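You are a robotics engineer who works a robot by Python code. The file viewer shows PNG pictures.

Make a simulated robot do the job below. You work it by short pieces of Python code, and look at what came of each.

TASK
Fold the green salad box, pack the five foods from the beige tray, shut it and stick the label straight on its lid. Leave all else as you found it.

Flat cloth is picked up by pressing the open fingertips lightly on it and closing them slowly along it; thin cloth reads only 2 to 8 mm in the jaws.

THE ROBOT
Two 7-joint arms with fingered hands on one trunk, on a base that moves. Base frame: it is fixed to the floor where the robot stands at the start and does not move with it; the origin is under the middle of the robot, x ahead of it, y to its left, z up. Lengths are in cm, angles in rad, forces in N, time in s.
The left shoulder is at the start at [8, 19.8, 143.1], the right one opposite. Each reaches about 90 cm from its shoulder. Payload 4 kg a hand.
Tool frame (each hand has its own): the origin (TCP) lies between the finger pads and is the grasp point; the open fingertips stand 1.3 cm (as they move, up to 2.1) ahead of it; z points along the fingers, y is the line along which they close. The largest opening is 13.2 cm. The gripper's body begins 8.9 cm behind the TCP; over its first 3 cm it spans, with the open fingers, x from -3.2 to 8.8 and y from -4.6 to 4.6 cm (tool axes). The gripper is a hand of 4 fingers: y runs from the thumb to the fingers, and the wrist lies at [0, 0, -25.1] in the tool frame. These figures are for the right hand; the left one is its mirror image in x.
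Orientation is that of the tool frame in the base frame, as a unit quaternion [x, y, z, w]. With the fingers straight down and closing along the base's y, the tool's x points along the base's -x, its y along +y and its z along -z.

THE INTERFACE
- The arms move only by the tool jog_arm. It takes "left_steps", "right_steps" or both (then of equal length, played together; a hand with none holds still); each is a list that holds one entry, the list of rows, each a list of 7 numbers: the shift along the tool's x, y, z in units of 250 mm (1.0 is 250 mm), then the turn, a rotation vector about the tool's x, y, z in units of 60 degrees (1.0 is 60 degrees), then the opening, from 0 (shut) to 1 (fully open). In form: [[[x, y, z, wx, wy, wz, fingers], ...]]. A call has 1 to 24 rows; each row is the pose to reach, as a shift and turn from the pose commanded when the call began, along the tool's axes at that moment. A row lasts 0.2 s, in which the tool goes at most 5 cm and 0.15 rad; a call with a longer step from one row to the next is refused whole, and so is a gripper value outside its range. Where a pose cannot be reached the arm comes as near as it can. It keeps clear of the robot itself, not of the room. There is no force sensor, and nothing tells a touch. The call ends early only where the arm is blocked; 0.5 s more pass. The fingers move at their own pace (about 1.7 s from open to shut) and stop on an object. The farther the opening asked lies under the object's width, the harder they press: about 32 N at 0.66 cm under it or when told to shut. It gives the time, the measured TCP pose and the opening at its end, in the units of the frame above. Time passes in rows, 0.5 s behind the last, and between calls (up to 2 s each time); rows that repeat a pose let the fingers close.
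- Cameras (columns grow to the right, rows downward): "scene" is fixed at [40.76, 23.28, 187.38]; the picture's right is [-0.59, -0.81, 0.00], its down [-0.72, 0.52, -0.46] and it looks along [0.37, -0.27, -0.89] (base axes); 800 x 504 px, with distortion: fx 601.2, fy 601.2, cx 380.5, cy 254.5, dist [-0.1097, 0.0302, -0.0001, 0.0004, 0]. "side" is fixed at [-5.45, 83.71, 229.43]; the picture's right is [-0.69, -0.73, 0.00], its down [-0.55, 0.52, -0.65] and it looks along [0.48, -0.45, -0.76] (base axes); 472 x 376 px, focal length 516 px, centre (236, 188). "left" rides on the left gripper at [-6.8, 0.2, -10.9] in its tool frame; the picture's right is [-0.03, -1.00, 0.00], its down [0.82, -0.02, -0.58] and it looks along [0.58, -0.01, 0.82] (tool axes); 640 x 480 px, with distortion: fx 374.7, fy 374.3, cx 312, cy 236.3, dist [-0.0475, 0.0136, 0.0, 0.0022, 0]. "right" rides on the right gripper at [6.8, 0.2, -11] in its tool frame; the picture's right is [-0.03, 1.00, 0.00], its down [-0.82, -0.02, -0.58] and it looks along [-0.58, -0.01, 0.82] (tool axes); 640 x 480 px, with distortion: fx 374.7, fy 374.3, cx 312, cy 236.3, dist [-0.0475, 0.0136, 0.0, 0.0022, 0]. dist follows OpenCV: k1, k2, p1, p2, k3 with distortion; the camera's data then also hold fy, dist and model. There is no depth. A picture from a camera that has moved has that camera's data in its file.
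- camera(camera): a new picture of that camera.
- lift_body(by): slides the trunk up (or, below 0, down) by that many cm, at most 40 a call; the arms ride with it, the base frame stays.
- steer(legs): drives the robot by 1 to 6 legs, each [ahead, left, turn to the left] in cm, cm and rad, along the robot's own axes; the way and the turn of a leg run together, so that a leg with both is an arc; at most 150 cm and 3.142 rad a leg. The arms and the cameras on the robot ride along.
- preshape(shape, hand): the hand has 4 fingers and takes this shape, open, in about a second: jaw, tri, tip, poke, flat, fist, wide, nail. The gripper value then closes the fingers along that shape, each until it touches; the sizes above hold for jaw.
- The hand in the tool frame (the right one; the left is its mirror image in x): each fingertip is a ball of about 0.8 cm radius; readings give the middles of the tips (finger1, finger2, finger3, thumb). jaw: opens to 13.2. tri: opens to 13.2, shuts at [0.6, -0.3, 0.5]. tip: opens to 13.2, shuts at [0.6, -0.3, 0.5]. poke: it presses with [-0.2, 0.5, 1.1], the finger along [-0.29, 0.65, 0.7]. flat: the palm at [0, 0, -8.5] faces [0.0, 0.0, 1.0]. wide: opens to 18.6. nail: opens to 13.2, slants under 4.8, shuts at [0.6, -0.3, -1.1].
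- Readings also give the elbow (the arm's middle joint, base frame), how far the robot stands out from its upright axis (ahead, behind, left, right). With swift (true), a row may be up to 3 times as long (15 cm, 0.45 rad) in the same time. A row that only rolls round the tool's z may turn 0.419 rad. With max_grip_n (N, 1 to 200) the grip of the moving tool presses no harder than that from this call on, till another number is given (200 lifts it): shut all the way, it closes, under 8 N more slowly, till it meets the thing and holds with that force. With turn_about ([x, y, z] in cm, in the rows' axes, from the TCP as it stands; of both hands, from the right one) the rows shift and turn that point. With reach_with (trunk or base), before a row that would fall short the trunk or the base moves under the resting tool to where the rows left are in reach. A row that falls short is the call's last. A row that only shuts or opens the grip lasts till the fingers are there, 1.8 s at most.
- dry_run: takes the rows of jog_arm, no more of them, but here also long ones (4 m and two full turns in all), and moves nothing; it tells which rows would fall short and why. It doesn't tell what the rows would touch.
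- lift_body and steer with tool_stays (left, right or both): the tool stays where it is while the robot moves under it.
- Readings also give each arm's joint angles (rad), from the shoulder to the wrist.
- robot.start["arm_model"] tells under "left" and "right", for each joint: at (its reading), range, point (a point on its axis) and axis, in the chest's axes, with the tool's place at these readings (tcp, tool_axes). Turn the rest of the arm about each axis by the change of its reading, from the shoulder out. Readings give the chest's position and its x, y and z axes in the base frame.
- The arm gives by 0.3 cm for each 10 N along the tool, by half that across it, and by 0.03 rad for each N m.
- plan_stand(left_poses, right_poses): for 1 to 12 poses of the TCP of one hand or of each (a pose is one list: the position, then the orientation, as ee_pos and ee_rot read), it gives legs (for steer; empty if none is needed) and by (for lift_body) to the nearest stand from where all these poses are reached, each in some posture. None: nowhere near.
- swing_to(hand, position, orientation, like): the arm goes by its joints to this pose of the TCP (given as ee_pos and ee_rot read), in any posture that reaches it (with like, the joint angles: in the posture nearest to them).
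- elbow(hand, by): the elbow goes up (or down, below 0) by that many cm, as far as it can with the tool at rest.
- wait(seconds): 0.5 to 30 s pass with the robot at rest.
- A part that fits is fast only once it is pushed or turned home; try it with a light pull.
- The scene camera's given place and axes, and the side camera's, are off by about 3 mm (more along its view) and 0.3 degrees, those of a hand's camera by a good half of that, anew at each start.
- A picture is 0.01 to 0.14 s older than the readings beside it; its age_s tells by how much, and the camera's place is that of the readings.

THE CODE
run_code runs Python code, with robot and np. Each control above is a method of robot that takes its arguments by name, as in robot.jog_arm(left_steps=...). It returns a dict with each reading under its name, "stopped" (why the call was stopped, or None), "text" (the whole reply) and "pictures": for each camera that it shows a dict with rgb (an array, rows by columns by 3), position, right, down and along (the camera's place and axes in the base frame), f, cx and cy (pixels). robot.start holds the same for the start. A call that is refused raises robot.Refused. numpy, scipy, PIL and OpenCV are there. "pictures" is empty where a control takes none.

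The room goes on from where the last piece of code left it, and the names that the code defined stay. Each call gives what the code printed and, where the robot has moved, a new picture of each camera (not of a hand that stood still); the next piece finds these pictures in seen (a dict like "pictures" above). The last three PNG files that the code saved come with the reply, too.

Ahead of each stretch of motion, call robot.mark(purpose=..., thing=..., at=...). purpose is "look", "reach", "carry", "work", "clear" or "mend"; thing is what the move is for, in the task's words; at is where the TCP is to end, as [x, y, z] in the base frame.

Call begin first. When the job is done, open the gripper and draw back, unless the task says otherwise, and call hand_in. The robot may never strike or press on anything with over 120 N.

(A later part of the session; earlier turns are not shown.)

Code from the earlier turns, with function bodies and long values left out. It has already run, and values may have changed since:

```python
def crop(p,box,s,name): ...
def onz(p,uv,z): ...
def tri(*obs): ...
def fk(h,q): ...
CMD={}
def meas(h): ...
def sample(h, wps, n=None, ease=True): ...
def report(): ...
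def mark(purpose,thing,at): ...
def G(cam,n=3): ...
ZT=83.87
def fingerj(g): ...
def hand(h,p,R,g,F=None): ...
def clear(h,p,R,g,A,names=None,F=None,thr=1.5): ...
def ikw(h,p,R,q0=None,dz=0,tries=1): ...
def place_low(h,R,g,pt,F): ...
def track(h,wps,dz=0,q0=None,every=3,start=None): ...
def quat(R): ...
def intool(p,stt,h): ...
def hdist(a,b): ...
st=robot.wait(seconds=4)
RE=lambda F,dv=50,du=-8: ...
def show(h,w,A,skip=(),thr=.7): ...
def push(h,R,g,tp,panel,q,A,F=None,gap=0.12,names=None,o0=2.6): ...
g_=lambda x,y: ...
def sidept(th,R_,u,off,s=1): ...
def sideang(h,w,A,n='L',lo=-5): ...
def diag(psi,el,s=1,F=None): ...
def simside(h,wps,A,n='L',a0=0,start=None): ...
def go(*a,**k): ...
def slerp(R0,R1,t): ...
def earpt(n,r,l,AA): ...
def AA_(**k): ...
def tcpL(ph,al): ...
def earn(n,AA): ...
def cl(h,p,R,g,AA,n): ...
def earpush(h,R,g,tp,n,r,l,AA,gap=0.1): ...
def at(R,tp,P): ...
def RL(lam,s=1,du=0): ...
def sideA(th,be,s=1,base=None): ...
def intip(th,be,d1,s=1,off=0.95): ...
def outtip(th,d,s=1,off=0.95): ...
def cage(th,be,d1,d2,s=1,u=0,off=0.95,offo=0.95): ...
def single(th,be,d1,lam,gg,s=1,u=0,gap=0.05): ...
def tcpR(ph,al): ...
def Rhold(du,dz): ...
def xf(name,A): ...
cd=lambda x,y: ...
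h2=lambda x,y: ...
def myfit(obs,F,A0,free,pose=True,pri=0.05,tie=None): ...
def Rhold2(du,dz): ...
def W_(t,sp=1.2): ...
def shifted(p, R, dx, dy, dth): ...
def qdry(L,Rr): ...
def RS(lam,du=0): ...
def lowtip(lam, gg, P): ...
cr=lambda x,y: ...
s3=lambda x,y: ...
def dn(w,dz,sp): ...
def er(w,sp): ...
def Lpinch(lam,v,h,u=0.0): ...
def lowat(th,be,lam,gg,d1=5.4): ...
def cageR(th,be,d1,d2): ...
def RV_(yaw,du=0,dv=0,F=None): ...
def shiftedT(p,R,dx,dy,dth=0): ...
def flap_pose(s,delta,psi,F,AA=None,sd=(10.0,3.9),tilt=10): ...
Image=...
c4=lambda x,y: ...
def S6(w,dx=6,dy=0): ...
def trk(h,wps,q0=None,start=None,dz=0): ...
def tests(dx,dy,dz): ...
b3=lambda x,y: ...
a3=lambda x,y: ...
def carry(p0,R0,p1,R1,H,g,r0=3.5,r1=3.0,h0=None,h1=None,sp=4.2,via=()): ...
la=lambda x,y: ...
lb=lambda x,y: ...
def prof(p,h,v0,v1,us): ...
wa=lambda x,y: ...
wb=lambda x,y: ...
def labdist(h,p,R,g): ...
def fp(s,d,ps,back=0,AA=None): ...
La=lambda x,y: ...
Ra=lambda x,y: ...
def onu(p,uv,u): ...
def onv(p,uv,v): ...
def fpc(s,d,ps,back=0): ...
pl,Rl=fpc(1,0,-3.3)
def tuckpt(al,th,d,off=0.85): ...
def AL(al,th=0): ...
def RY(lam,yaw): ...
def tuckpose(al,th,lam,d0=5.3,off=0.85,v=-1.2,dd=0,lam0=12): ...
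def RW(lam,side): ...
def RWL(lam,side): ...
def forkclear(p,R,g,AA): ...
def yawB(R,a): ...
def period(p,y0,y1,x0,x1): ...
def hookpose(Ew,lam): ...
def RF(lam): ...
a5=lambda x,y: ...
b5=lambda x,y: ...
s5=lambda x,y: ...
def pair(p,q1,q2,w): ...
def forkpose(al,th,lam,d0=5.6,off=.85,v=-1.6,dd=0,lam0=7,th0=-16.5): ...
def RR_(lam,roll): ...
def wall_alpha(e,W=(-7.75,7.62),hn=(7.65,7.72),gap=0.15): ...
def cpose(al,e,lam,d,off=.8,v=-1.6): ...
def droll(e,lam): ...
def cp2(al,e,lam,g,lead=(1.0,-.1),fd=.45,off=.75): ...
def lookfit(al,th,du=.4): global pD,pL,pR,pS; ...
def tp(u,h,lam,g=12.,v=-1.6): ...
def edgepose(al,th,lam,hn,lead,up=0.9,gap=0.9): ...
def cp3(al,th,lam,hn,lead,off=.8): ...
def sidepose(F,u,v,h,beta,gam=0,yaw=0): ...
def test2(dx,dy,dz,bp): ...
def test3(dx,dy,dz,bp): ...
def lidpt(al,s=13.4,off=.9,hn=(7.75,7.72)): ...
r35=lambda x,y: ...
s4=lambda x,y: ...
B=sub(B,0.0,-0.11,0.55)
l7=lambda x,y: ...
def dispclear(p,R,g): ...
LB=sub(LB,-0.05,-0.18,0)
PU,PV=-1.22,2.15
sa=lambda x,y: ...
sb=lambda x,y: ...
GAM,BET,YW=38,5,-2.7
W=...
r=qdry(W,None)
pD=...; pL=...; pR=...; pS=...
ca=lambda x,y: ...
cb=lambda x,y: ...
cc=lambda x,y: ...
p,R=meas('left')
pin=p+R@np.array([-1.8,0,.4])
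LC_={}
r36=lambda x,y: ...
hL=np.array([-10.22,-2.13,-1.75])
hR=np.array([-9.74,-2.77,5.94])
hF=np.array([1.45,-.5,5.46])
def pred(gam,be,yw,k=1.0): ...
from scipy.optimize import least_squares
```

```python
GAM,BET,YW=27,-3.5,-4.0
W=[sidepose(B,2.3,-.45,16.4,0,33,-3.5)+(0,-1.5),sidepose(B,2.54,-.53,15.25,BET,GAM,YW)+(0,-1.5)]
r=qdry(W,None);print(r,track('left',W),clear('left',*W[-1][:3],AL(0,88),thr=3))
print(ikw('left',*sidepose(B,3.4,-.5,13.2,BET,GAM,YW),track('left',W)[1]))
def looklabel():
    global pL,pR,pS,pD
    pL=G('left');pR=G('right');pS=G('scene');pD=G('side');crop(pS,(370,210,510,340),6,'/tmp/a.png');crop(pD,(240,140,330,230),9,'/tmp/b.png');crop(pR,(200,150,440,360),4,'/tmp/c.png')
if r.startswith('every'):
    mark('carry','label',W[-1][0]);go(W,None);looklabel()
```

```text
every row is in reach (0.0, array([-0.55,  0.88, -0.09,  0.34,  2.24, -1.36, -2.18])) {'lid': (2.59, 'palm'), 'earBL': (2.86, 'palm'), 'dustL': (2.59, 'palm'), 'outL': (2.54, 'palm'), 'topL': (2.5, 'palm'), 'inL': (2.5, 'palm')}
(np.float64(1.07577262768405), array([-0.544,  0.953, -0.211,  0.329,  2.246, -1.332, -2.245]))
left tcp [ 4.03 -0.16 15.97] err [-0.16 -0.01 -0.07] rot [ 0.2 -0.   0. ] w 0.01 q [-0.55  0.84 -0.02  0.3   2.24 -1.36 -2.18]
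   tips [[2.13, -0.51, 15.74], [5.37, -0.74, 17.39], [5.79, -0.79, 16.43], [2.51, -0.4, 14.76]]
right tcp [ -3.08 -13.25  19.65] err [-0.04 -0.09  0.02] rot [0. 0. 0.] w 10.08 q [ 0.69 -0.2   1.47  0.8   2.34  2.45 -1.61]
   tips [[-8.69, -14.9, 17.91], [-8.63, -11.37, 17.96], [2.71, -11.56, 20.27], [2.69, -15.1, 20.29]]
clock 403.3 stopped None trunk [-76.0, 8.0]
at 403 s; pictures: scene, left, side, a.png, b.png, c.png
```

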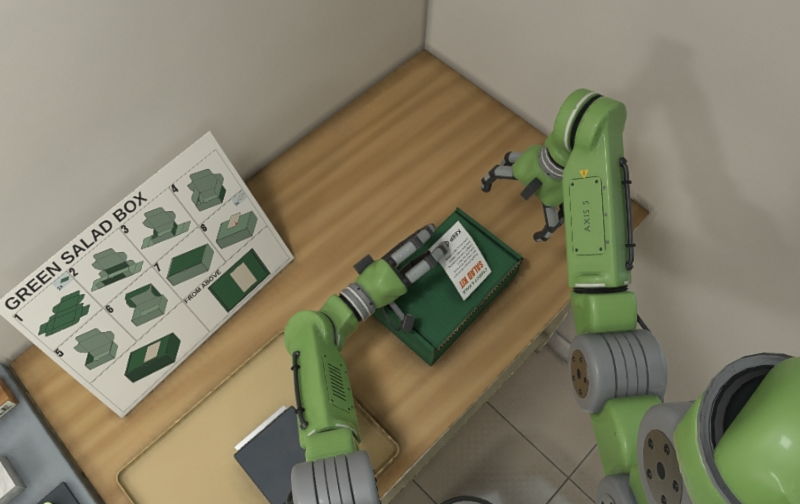

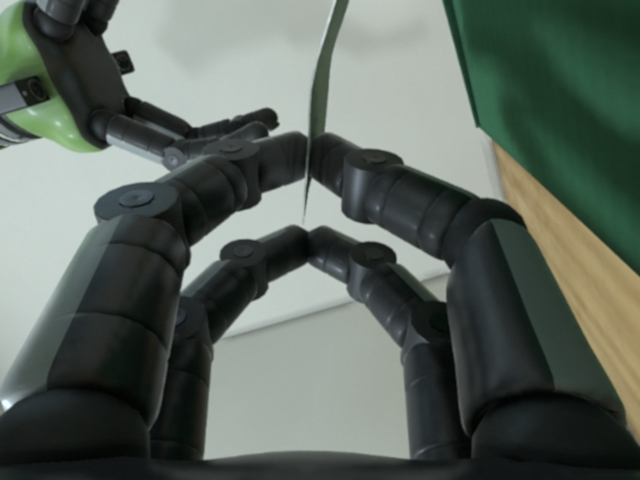

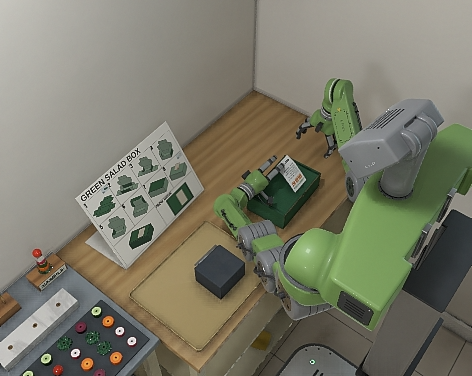

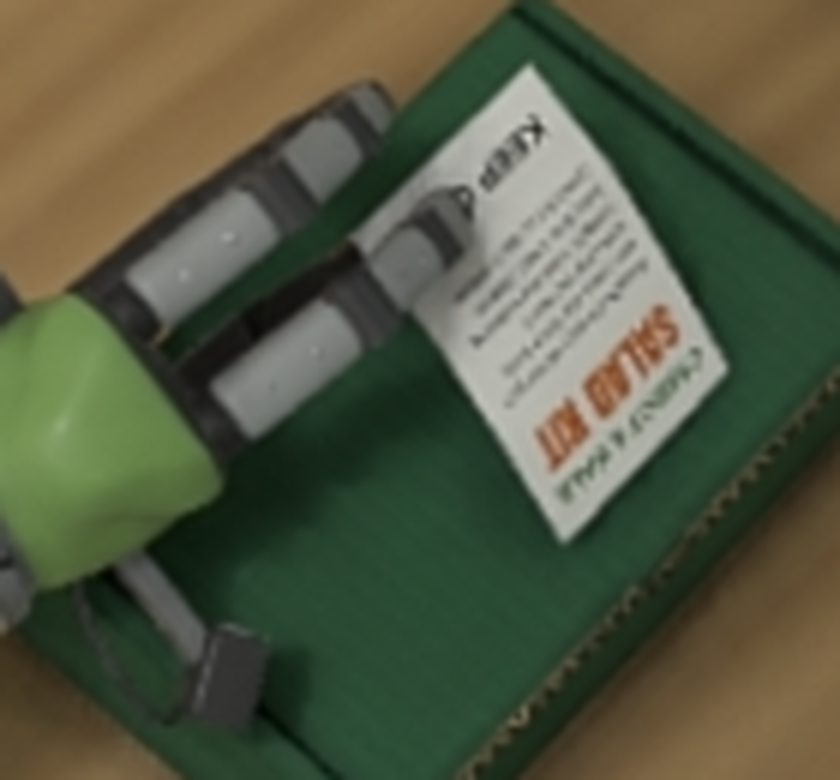

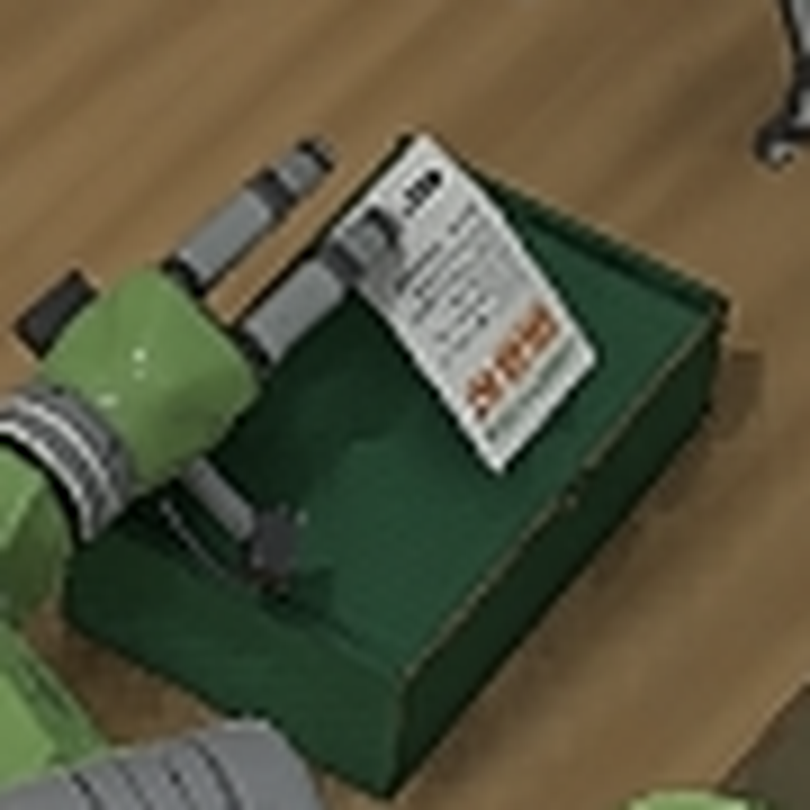

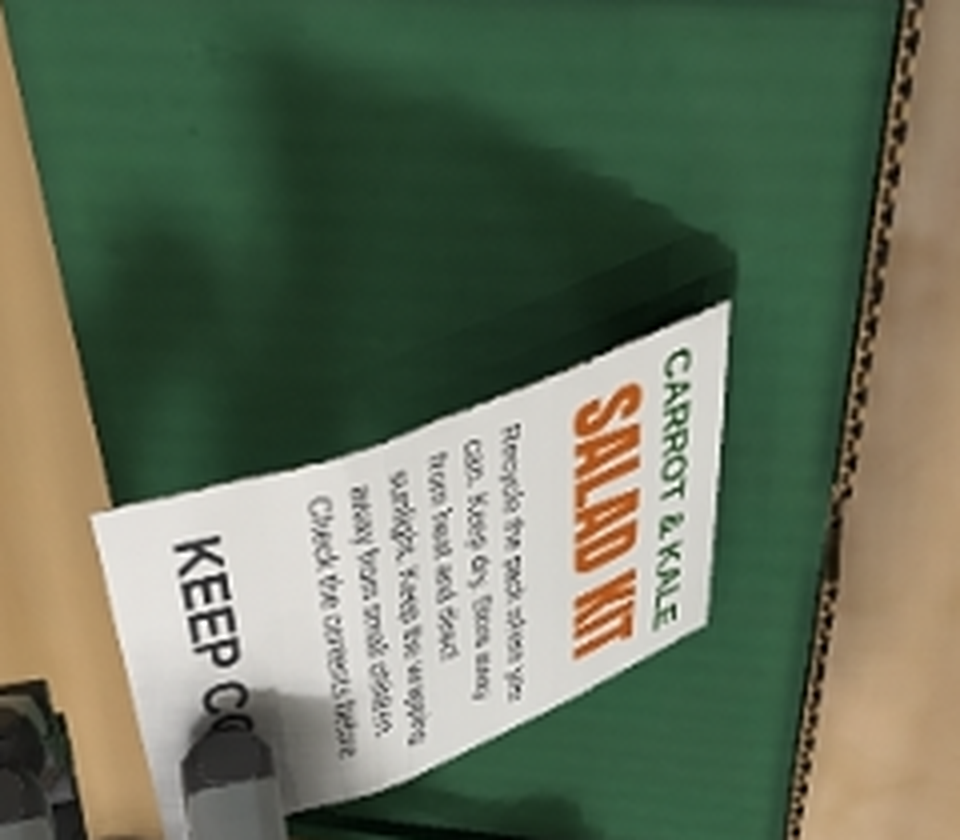

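```python
import inspect
looklabel()
ca=lambda x,y: np.array([370+x/6-0.5+1/12,210+y/6-0.5+1/12])
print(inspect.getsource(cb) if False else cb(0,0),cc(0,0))
for nm,(a,b,c) in dict(nL=((565,547),(499,476),(706,624)),nR=((729,371),(597,358),(731,299)),fR=((531,63),(421,131),(90,515))).items():
    X,res=tri((pS,ca(*a)),(pD,cb(*b)),(pR,cc(*c)))
    print(nm,np.round(B.inv(X),2),res)
```

```text
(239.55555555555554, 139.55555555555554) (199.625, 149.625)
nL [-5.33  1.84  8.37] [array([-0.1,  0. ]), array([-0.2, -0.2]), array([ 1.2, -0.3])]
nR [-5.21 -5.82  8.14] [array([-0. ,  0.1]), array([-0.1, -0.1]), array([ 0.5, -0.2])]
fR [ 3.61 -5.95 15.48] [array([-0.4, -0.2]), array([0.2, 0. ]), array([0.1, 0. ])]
at 403 s; pictures: a.png, b.png, c.png
```

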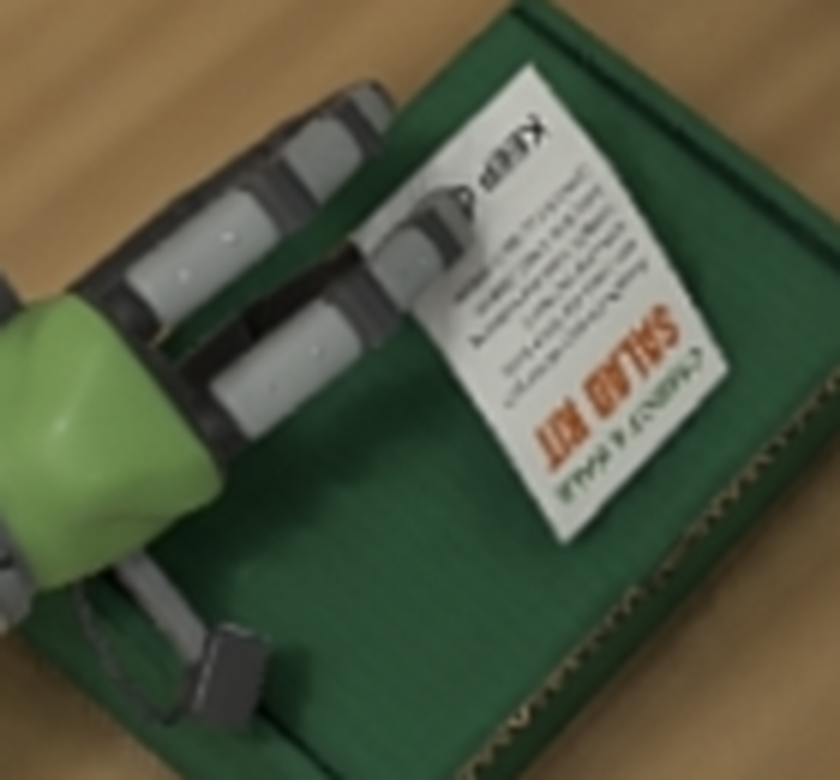

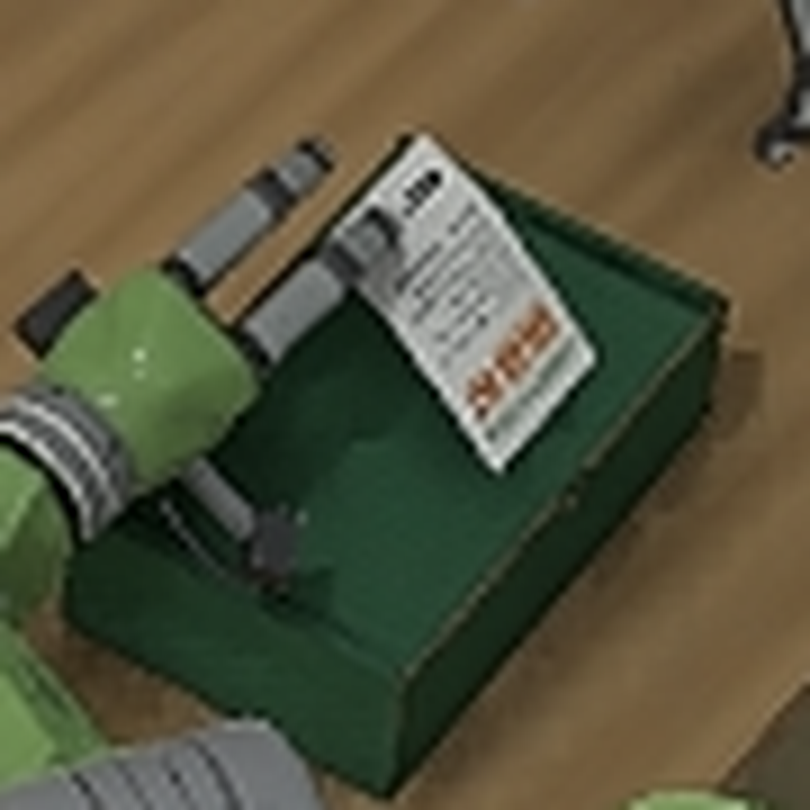

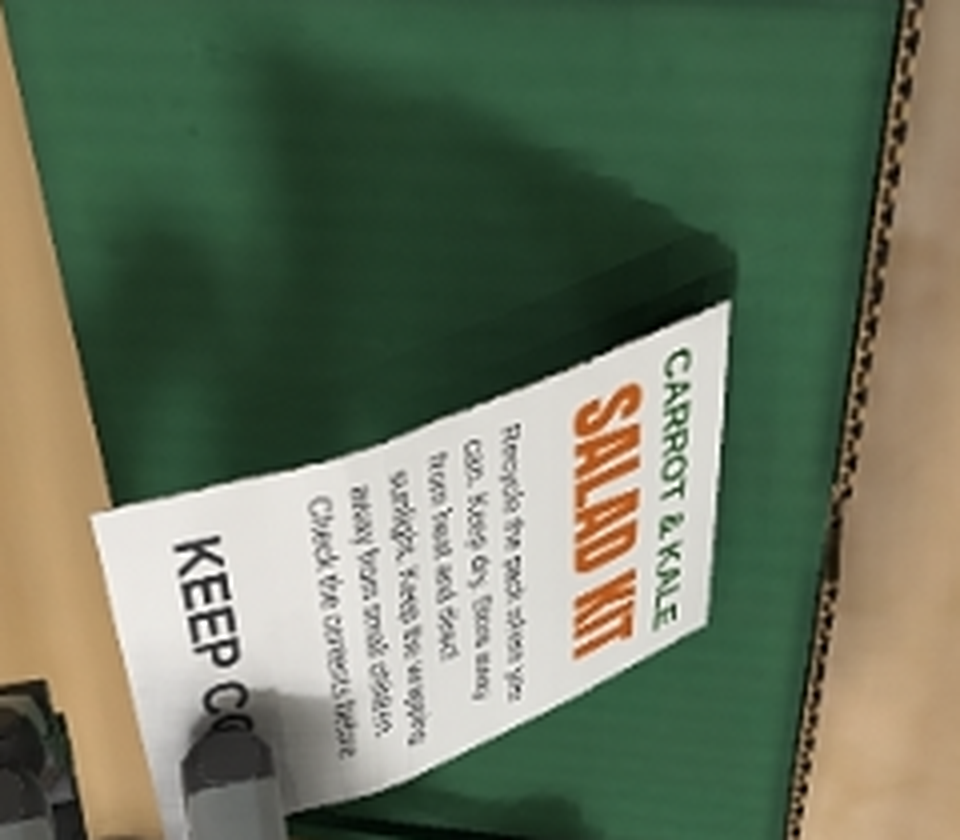

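```python
Image.fromarray(pR['rgb']).resize((1280,960),Image.LANCZOS).save('/tmp/a.png')
crop(pS,(340,190,540,400),5,'/tmp/b.png')
Image.fromarray(pL['rgb']).resize((1280,960),Image.LANCZOS).save('/tmp/c.png')
for nm,pts in dict(front=[(905,20),(845,450),(790,830)],rear=[(8,20),(108,500)]).items():
    for h in ((7.5,) if nm=='front' else (7.8,)):
        print(nm,[np.round(B.inv(onz(pR,cc(*q),ZT+h)),2) for q in pts])
print(B.inv(pR['position']),B.inv(pL['position']))
```

```text
front [array([ -7.49, -10.81,   7.5 ]), array([-7.51, -2.22,  7.5 ]), array([-7.56,  9.12,  7.5 ])]
rear [array([  7.65, -10.22,   7.8 ]), array([7.75, 0.9 , 7.8 ])]
[ -5.376 -20.199  30.337] [-0.917 10.877 12.537]
at 403 s; pictures: a.png, b.png, c.png
```

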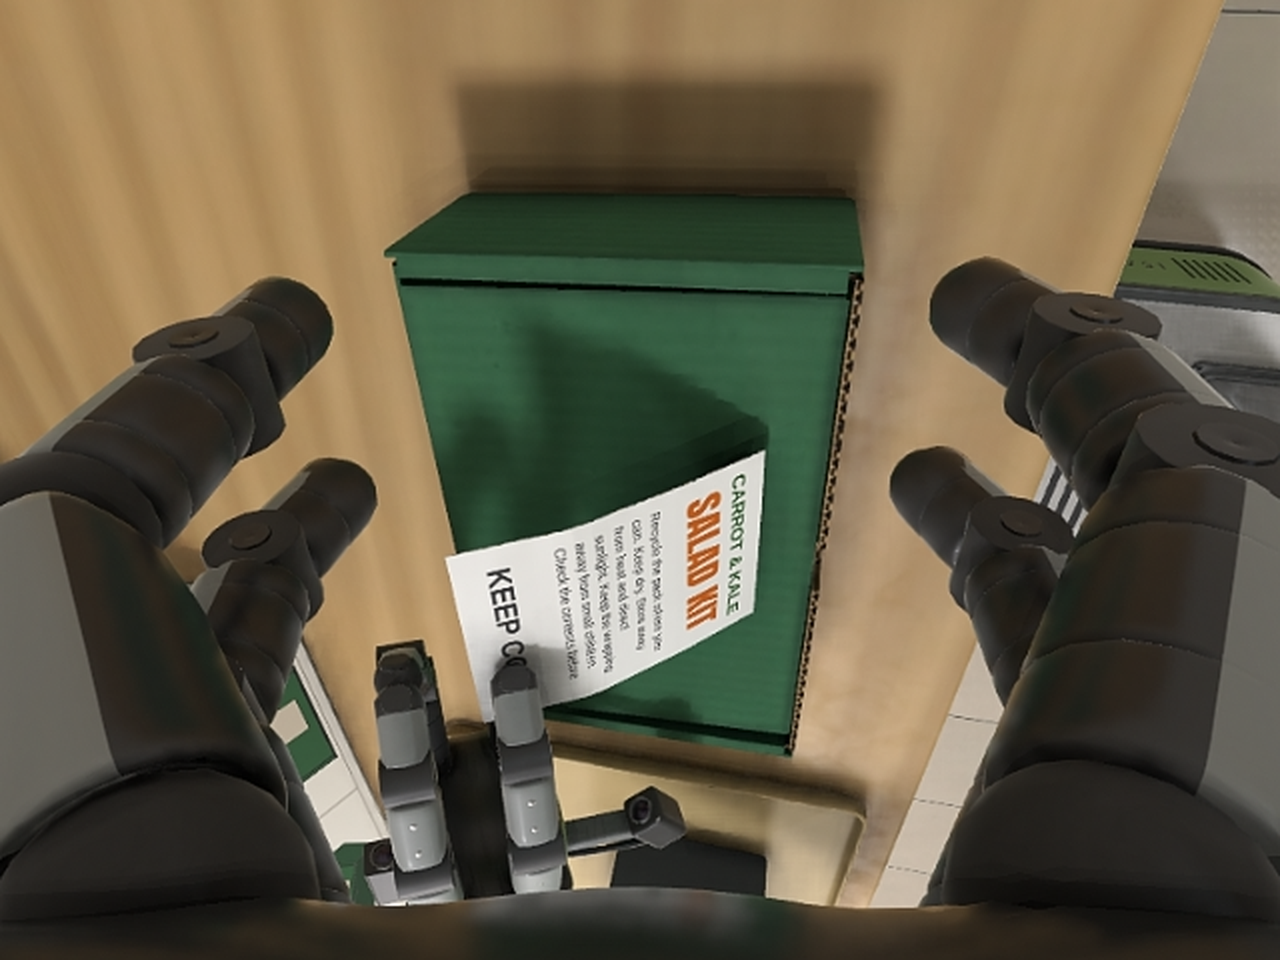

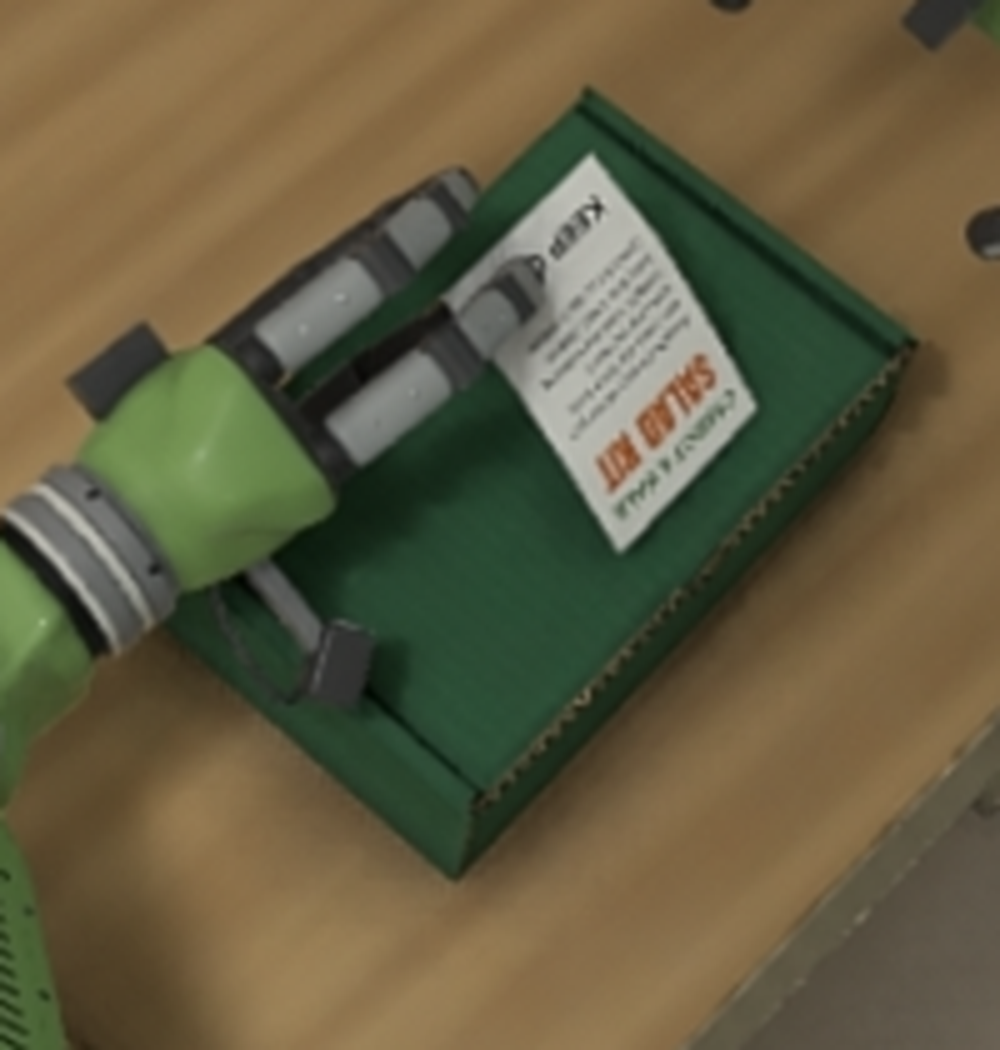

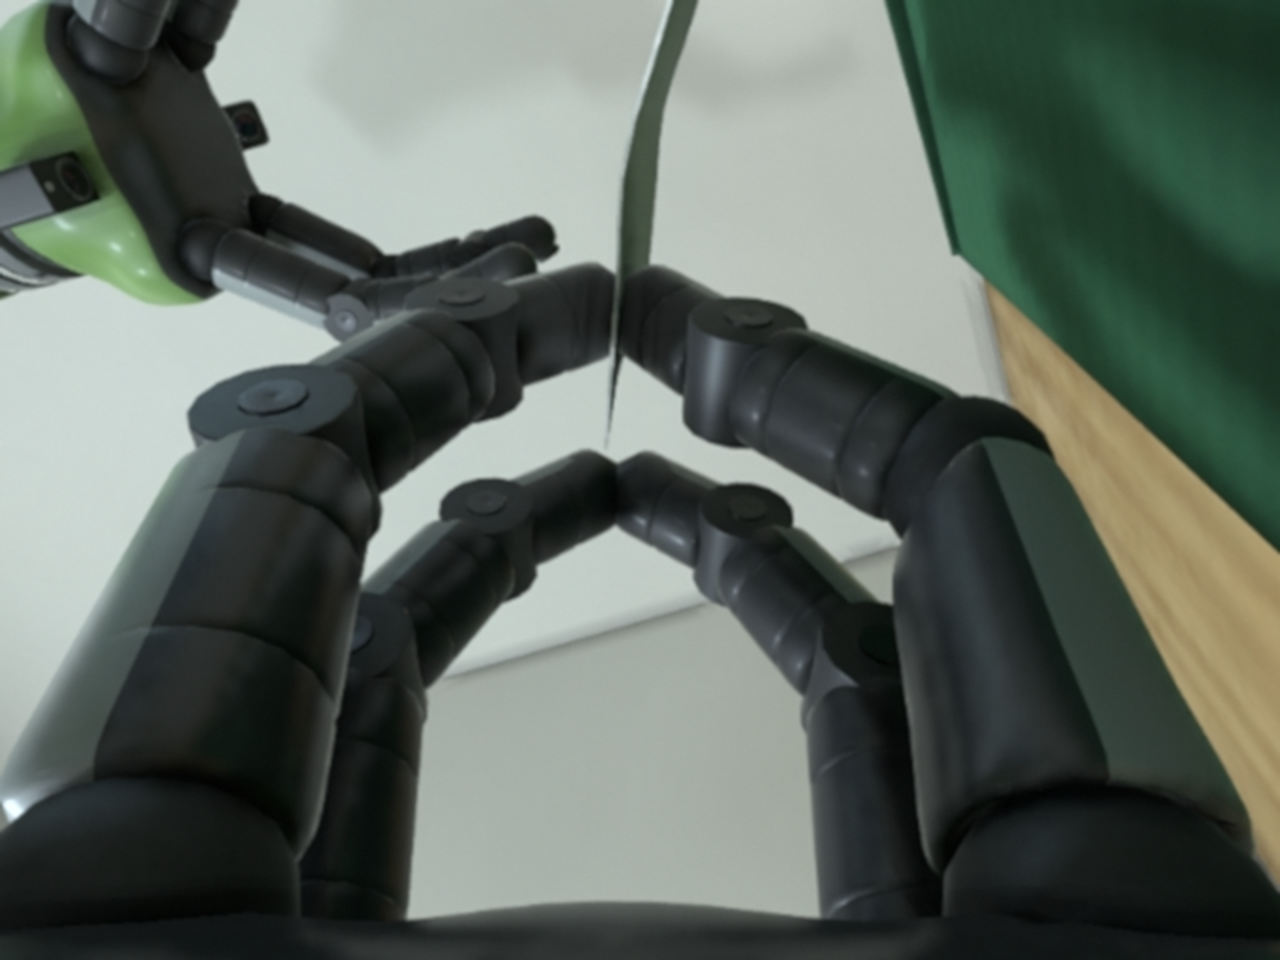

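```python
for (u,h,be,ga) in [(2.4,14.3,-3.0,27),(2.4,14.0,-2,25),(2.4,13.8,0,25),(2.6,13.6,2,24)]:
    p,R=sidepose(B,u,-.53,h,be,ga,-4.0)
    e,q=ikw('left',p,R)
    X,r,l=hand('left',p,R,0);Z=B.inv(X)[:,2]-r;Xb=B.inv(X);m=(np.abs(Xb[:,1])<12.5)&(np.abs(Xb[:,0])<8.5)
    print(u,h,be,ga,round(e,2),q.round(2),Z[m].min().round(2),qdry([(p,R,0.,-3)],None))
pl=sidepose(B,2.4,-.53,14.2,-2.5,26,-4.0)
for lam in (15,20,25,30):
  for hh in (10.6,8.1):
    w=tp(-4.7,hh,lam,0.,-2.0)
    e,q=track('right',[w]); 
    print(lam,hh,e,q,np.round(fk('right',q)[2][2:4],1).tolist(),hdist((*pl,0),w))
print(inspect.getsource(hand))
```

```text
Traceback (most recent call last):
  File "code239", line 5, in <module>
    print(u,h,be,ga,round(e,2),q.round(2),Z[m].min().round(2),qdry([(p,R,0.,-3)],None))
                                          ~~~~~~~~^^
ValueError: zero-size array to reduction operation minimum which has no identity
at 403 s; pictures: none, as the robot has not moved
```

```python
def lowest(h,p,R,g):
    X,r,l=hand(h,p,R,g);Z=X[:,2]-r;m=np.where((np.abs(X[:,1])<12.5+r)&(np.abs(X[:,0])<7.8+r))[0];i=m[Z[m].argmin()];return round(float(Z[i]),2),l[i]
for (u,h,be,ga) in [(2.4,14.3,-3.0,27),(2.4,14.0,-2,25),(2.4,13.8,0,25),(2.6,13.6,2,24)]:
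    p,R=sidepose(B,u,-.53,h,be,ga,-4.0)
    e,q=ikw('left',p,R)
    print(u,h,be,ga,round(e,2),q.round(2),lowest('left',p,R,0),lowest('left',p,R,3),qdry([(p,R,0.,-3)],None))
pl=sidepose(B,2.4,-.53,14.2,-2.5,26,-4.0)
for lam in (15,20,25,30):
  for hh in (10.6,8.1):
    w=tp(-4.7,hh,lam,0.,-2.0)
    e,q=track('right',[w]); 
    print(lam,hh,e,q,np.round(fk('right',q)[2][2:4],1).tolist(),hdist((*pl,0),w))
print(np.round(fingerj(0),2),np.round(fingerj(3),2),np.round(fingerj(10),2))
```

```text
2.4 14.3 -3.0 27 0.16 [-0.55  0.96 -0.21  0.33  2.25 -1.36 -2.23] (9.33, 'palm') (9.03, 'T1.0') every row is in reach
2.4 14.0 -2 25 0.05 [-0.55  0.96 -0.21  0.33  2.24 -1.34 -2.2 ] (9.19, 'palm') (8.73, 'T1.0') every row is in reach
2.4 13.8 0 25 0.0 [-0.55  0.74  0.09  0.33  2.16 -1.28 -2.12] (9.22, 'T1.0') (8.67, 'T1.0') every row is in reach
2.6 13.6 2 24 0.0 [-0.55  0.67  0.16  0.37  2.1  -1.23 -2.06] (9.14, 'T1.0') (8.59, 'T1.0') every row is in reach
15 10.6 0.0 [ 0.49 -0.59  1.3   1.27  2.51  2.18 -1.26] [[-0.4, -15.3, -13.9], [11.7, -21.8, -24.3]] (1.1, 'F2.0', 'T1.0')
15 8.1 0.0 [ 0.49 -0.59  1.24  1.26  2.57  2.08 -1.22] [[-0.4, -15.3, -13.9], [11.1, -21.5, -25.1]] (1.7, 'F2.8', 'T1.0')
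20 10.6 0.0 [ 0.52 -0.64  1.26  1.37  2.63  2.07 -1.23] [[-0.8, -14.7, -13.5], [10.2, -21.0, -25.0]] (1.6, 'F2.0', 'T1.0')
20 8.1 0.0 [ 0.52 -0.64  1.2   1.36  2.68  1.98 -1.19] [[-0.8, -14.7, -13.5], [9.6, -20.7, -25.8]] (2.1, 'F2.6', 'T1.0')
25 10.6 0.0 [ 0.56 -0.69  1.21  1.46  2.74  1.97 -1.2 ] [[-1.2, -14.0, -12.9], [8.5, -20.1, -25.7]] (2.1, 'F2.0', 'T1.0')
25 8.1 0.0 [ 0.56 -0.69  1.16  1.44  2.79  1.87 -1.17] [[-1.2, -14.0, -12.9], [8.0, -19.8, -26.3]] (2.5, 'F2.4', 'T1.0')
30 10.6 0.0 [ 0.6  -0.66  1.04  1.62  2.83  1.91 -1.2 ] [[-0.6, -13.9, -13.3], [7.3, -19.3, -27.5]] (2.6, 'F2.0', 'T1.2')
30 8.1 0.0 [ 0.6  -0.51  0.76  1.76  2.83  1.91 -1.2 ] [[1.1, -15.1, -14.6], [7.4, -19.4, -30.0]] (3.0, 'F2.4', 'T1.0')
[[ 3.1  -9.5 ]
 [ 3.9  -4.1 ]
 [ 2.5  -0.95]
 [ 0.8   0.5 ]] [[ 3.1  -9.5 ]
 [ 4.5  -4.21]
 [ 3.74 -1.06]
 [ 2.3   0.5 ]] [[ 3.1  -9.5 ]
 [ 5.48 -4.67]
 [ 6.04 -1.49]
 [ 5.8   0.5 ]]
at 403 s; pictures: scene, side
```

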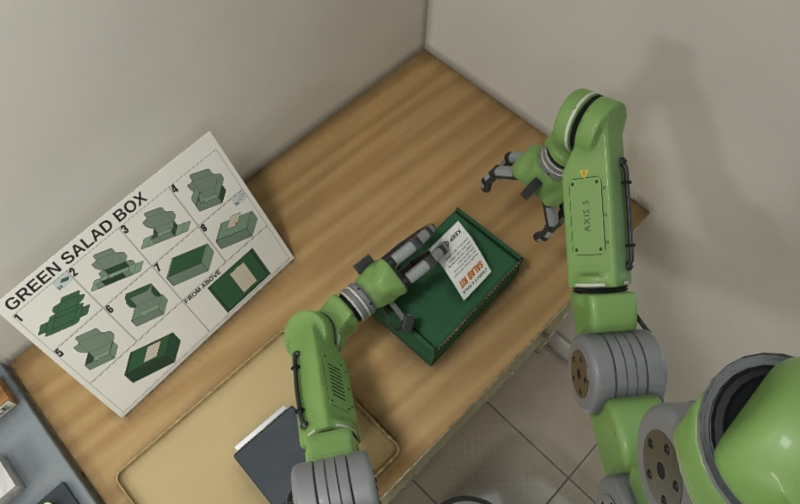

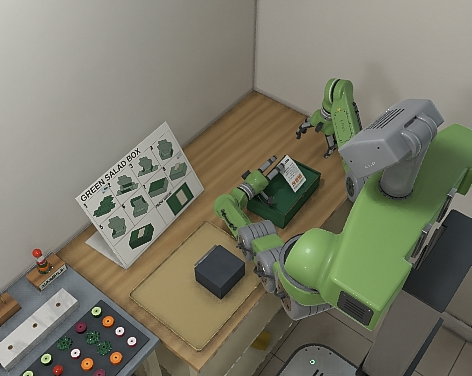

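```python
crop(pS,(170,190,290,330),8,'/tmp/a.png')
im=pS['rgb']
print(im.shape)
```

```text
(504, 800, 3)
at 403 s; pictures: a.png
```

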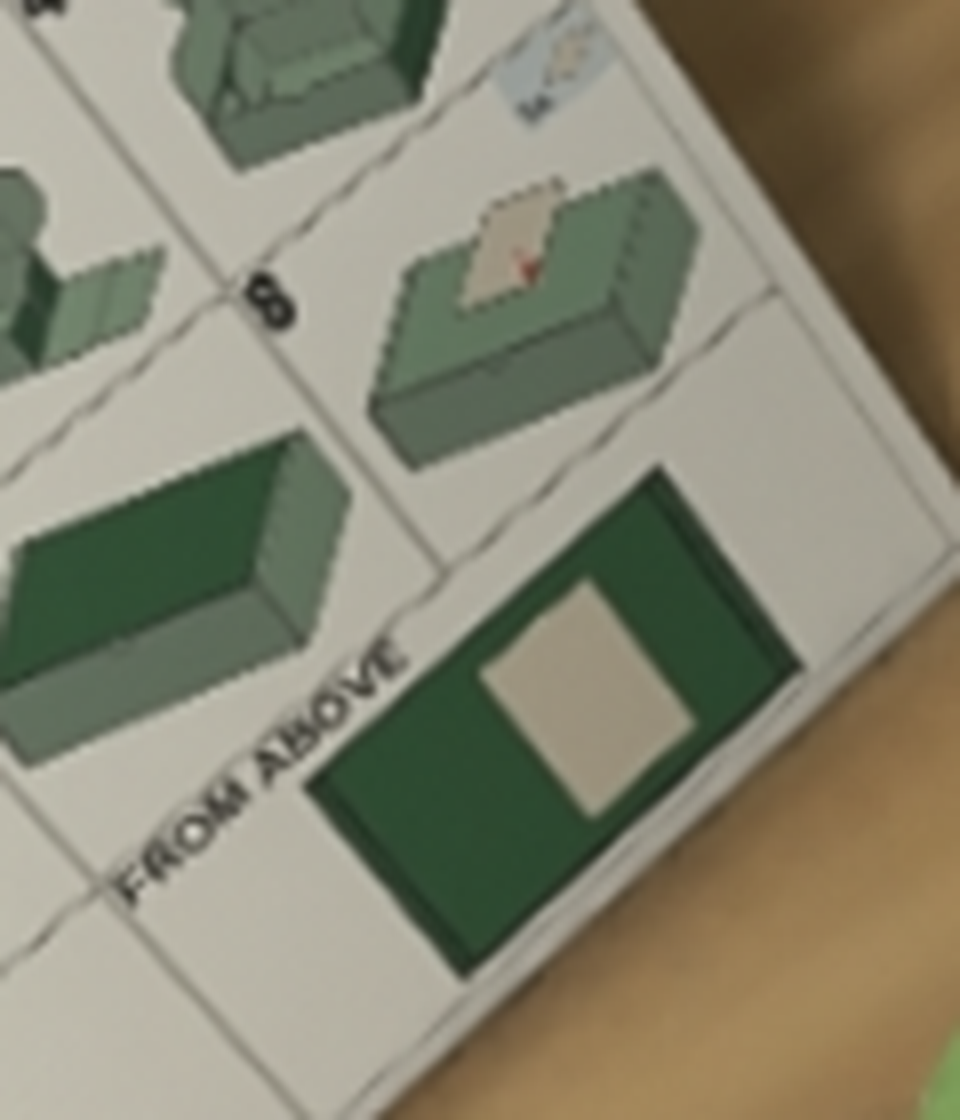

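```python
for (u,h,be,ga) in [(2.3,14.2,-3.5,27),(2.3,14.0,-3.5,26),(2.3,13.8,-3.5,25),(2.3,13.6,-3.5,25)]:
    p,R=sidepose(B,u,-.6,h,be,ga,-4.0)
    e,q=ikw('left',p,R)
    print(u,h,be,ga,round(e,2),q.round(2),lowest('left',p,R,0),lowest('left',p,R,3),qdry([(p,R,0.,-3)],None))
print(st['left_joint angles'],st['right_joint angles'])
print([ (j['range']) for j in robot.start['arm_model']['left']['joints']] if 'joints' in robot.start['arm_model']['left'] else robot.start['arm_model']['left'])
for v,lam in ((-2,20),(-2,22)):
    wps=[tp(-6.0,13.5,lam,3.,-5.0),tp(-5.0,9.6,lam,0.,v)]
    seq=sample('right',wps);q=np.array(st['right_joint angles'])
    for w in seq:
        e,q=ikw('right',w[0],w[1],q);print(B.inv(w[0]).round(1),round(w[2],1),round(e,2),q.round(2),np.round(fk('right',q)[2][2],1),hdist(CMD['left'],w))
```

```text
2.3 14.2 -3.5 27 0.3 [-0.55  0.96 -0.21  0.33  2.26 -1.36 -2.23] (9.12, 'palm') (8.89, 'T1.0') every row is in reach
2.3 14.0 -3.5 26 0.38 [-0.55  0.95 -0.21  0.33  2.26 -1.36 -2.22] (8.89, 'palm') (8.65, 'T1.0') left hand would fall short: row 3 (row 3: the arm is stretched; short by 0.6 cm and 0.0 rad; the last pose is in reach with the trunk moved by -10.0 c
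2.3 13.8 -3.5 25 0.47 [-0.55  0.95 -0.21  0.33  2.26 -1.35 -2.21] (8.67, 'palm') (8.42, 'T1.0') left hand would fall short: row 2, 3 (row 2: the arm is stretched; short by 0.4 cm and 0.0 rad; the last pose is in reach with the trunk moved by -10.
2.3 13.6 -3.5 25 0.54 [-0.55  0.95 -0.21  0.33  2.26 -1.35 -2.21] (8.47, 'palm') (8.22, 'T1.0') left hand would fall short: row 2, 3 (row 2: the arm is stretched; short by 0.5 cm and 0.017 rad; the last pose is in reach with the trunk moved by -1
[-0.548, 0.841, -0.021, 0.305, 2.238, -1.358, -2.18] [0.691, -0.202, 1.466, 0.801, 2.344, 2.447, -1.613]
{'at': [-0.27908, -0.59882, 1.00514, 1.53746, 2.13279, 2.53143, -2.30052], 'range': [[-1.8675, 1.8675], [-1.15192, 2.16421], [-0.45379, 1.65806], [0.03491, 2.56563], [-2.86234, 2.86234], [-2.86234, 2.86234], [-3.00197, 3.00197]], 'point': [[7.84, 19.79, 10.02], [7.85, 19.79, 0.02], [-1.24, 22.39, -13.86], [8.34, 19.65, -27.86], [18.35, 16.78, -27.64], [36.91, 11.47, -20.06], [36.92, 11.46, -27.06]], 'axis': [[-0.001, 0.0003, 1.0], [-0.2754, -0.9613, 0.0], [-0.2754, -0.9613, 0.0], [-0.2754, -0.9613, 0.0], [-0.8948, 0.2564, -0.3655], [-0.5779, 0.6456, 0.4993], [-0.0011, 0.0004, 1.0]], 'slides': [False, False, False, False, False, False, False], 'tcp': [36.94, 11.46, -45.19], 'tool_axes': [[-1.0, 0.0, -0.0011], [0.0, 1.0, -0.0004], [0.0011, -0.0004, -1.0]]}
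[ -3.2 -11.5  18.6] 8.6 0.0 [ 0.67 -0.3   1.46  0.91  2.39  2.41 -1.56] [  4.  -16.7 -16. ] (8.3, 'F3.0', 'T3.0')
[-3.4 -9.8 17.6] 7.1 0.0 [ 0.65 -0.38  1.44  1.01  2.43  2.36 -1.51] [  2.9 -15.9 -15.6] (6.5, 'F3.0', 'T3.0')
[-3.6 -8.2 16.6] 5.7 0.0 [ 0.64 -0.45  1.41  1.11  2.48  2.31 -1.46] [  1.9 -15.3 -15.1] (4.8, 'F3.0', 'T3.0')
[-3.8 -6.5 15.7] 4.3 0.0 [ 0.62 -0.52  1.38  1.21  2.53  2.26 -1.4 ] [  1.  -14.9 -14.5] (3.5, 'F3.0', 'T2.4')
[-4.  -4.9 14.5] 2.9 0.0 [ 0.59 -0.58  1.34  1.3   2.58  2.19 -1.35] [  0.2 -14.5 -14. ] (2.4, 'F3.0', 'T2.0')
[-4.2 -3.4 12.4] 1.4 0.0 [ 0.56 -0.62  1.28  1.34  2.61  2.12 -1.28] [ -0.4 -14.5 -13.7] (2.2, 'F2.6', 'T1.4')
[-4.4 -2.  10.3] 0.0 0.0 [ 0.53 -0.65  1.23  1.38  2.65  2.04 -1.22] [ -0.9 -14.6 -13.4] (2.3, 'F2.4', 'T1.0')
[ -3.3 -11.5  18.6] 8.6 0.0 [ 0.67 -0.3   1.45  0.92  2.4   2.4  -1.56] [  4.  -16.6 -16. ] (8.3, 'F3.0', 'T3.0')
[-3.5 -9.8 17.7] 7.1 0.0 [ 0.66 -0.39  1.43  1.03  2.45  2.35 -1.51] [  2.8 -15.8 -15.5] (6.5, 'F3.0', 'T3.0')
[-3.7 -8.2 16.7] 5.7 0.0 [ 0.64 -0.47  1.4   1.14  2.51  2.29 -1.45] [  1.8 -15.2 -15. ] (4.9, 'F3.0', 'T3.0')
[-3.9 -6.5 15.7] 4.3 0.0 [ 0.63 -0.54  1.36  1.24  2.57  2.23 -1.39] [  0.9 -14.6 -14.4] (3.6, 'F3.0', 'T2.6')
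[-4.1 -4.9 14.6] 2.9 0.0 [ 0.61 -0.6   1.32  1.34  2.63  2.16 -1.33] [  0.  -14.3 -13.8] (2.6, 'F3.0', 'T2.0')
[-4.3 -3.4 12.5] 1.4 0.0 [ 0.58 -0.64  1.26  1.38  2.66  2.08 -1.27] [ -0.5 -14.3 -13.5] (2.4, 'F2.6', 'T1.4')
[-4.4 -2.  10.4] 0.0 0.0 [ 0.54 -0.67  1.21  1.42  2.69  2.   -1.21] [ -1.  -14.3 -13.2] (2.5, 'F2.4', 'T1.0')
at 403 s; pictures: scene, side
```

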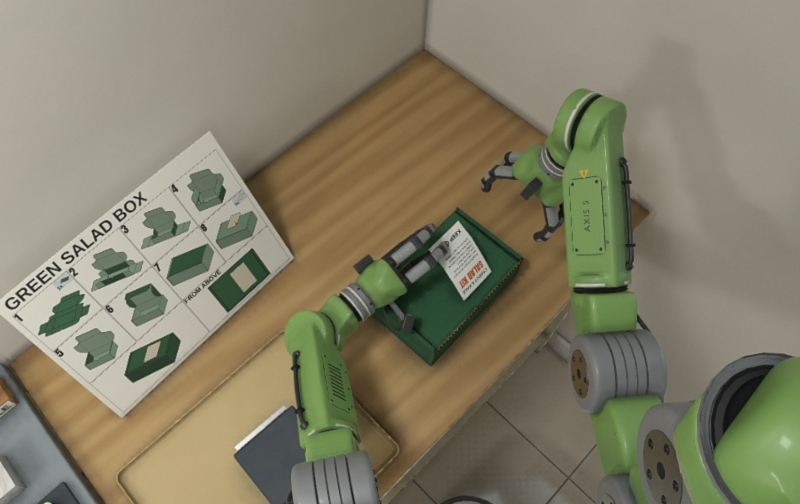

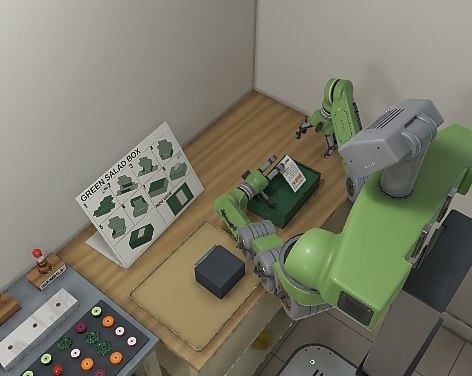

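```python
p0={h:meas(h)[0] for h in('left','right')}
mark('carry','the label onto the lid',CMD['left'][0]+[0,0,-1.2])
st=robot.lift_body(by=-1.2)
for h in p0:
    print(h,(meas(h)[0]-p0[h]).round(2));CMD[h][0]=CMD[h][0]+np.array([0,0,-1.2])
report()
looklabel()
```

```text
left [ 0.15  0.1  -1.13]
right [ 0.1  -0.15 -1.29]
left tcp [ 4.19 -0.08 14.84] err [0.01 0.06 0.  ] rot [ 0.1 -0.1 -0.1] w 0.01 q [-0.55  0.84 -0.02  0.3   2.24 -1.36 -2.18]
   tips [[2.29, -0.43, 14.61], [5.53, -0.66, 16.26], [5.95, -0.72, 15.3], [2.68, -0.33, 13.63]]
right tcp [ -3.01 -13.42  18.36] err [ 0.03 -0.26 -0.07] rot [ 0.  -0.  -0.1] w 10.08 q [ 0.69 -0.2   1.47  0.8   2.34  2.45 -1.61]
   tips [[-8.62, -15.06, 16.62], [-8.56, -11.53, 16.66], [2.79, -11.73, 18.98], [2.76, -15.27, 19.0]]
clock 404.2 stopped None trunk [-74.8, 9.2]
at 404 s; pictures: scene, right, left, side, a.png, b.png, c.png
```

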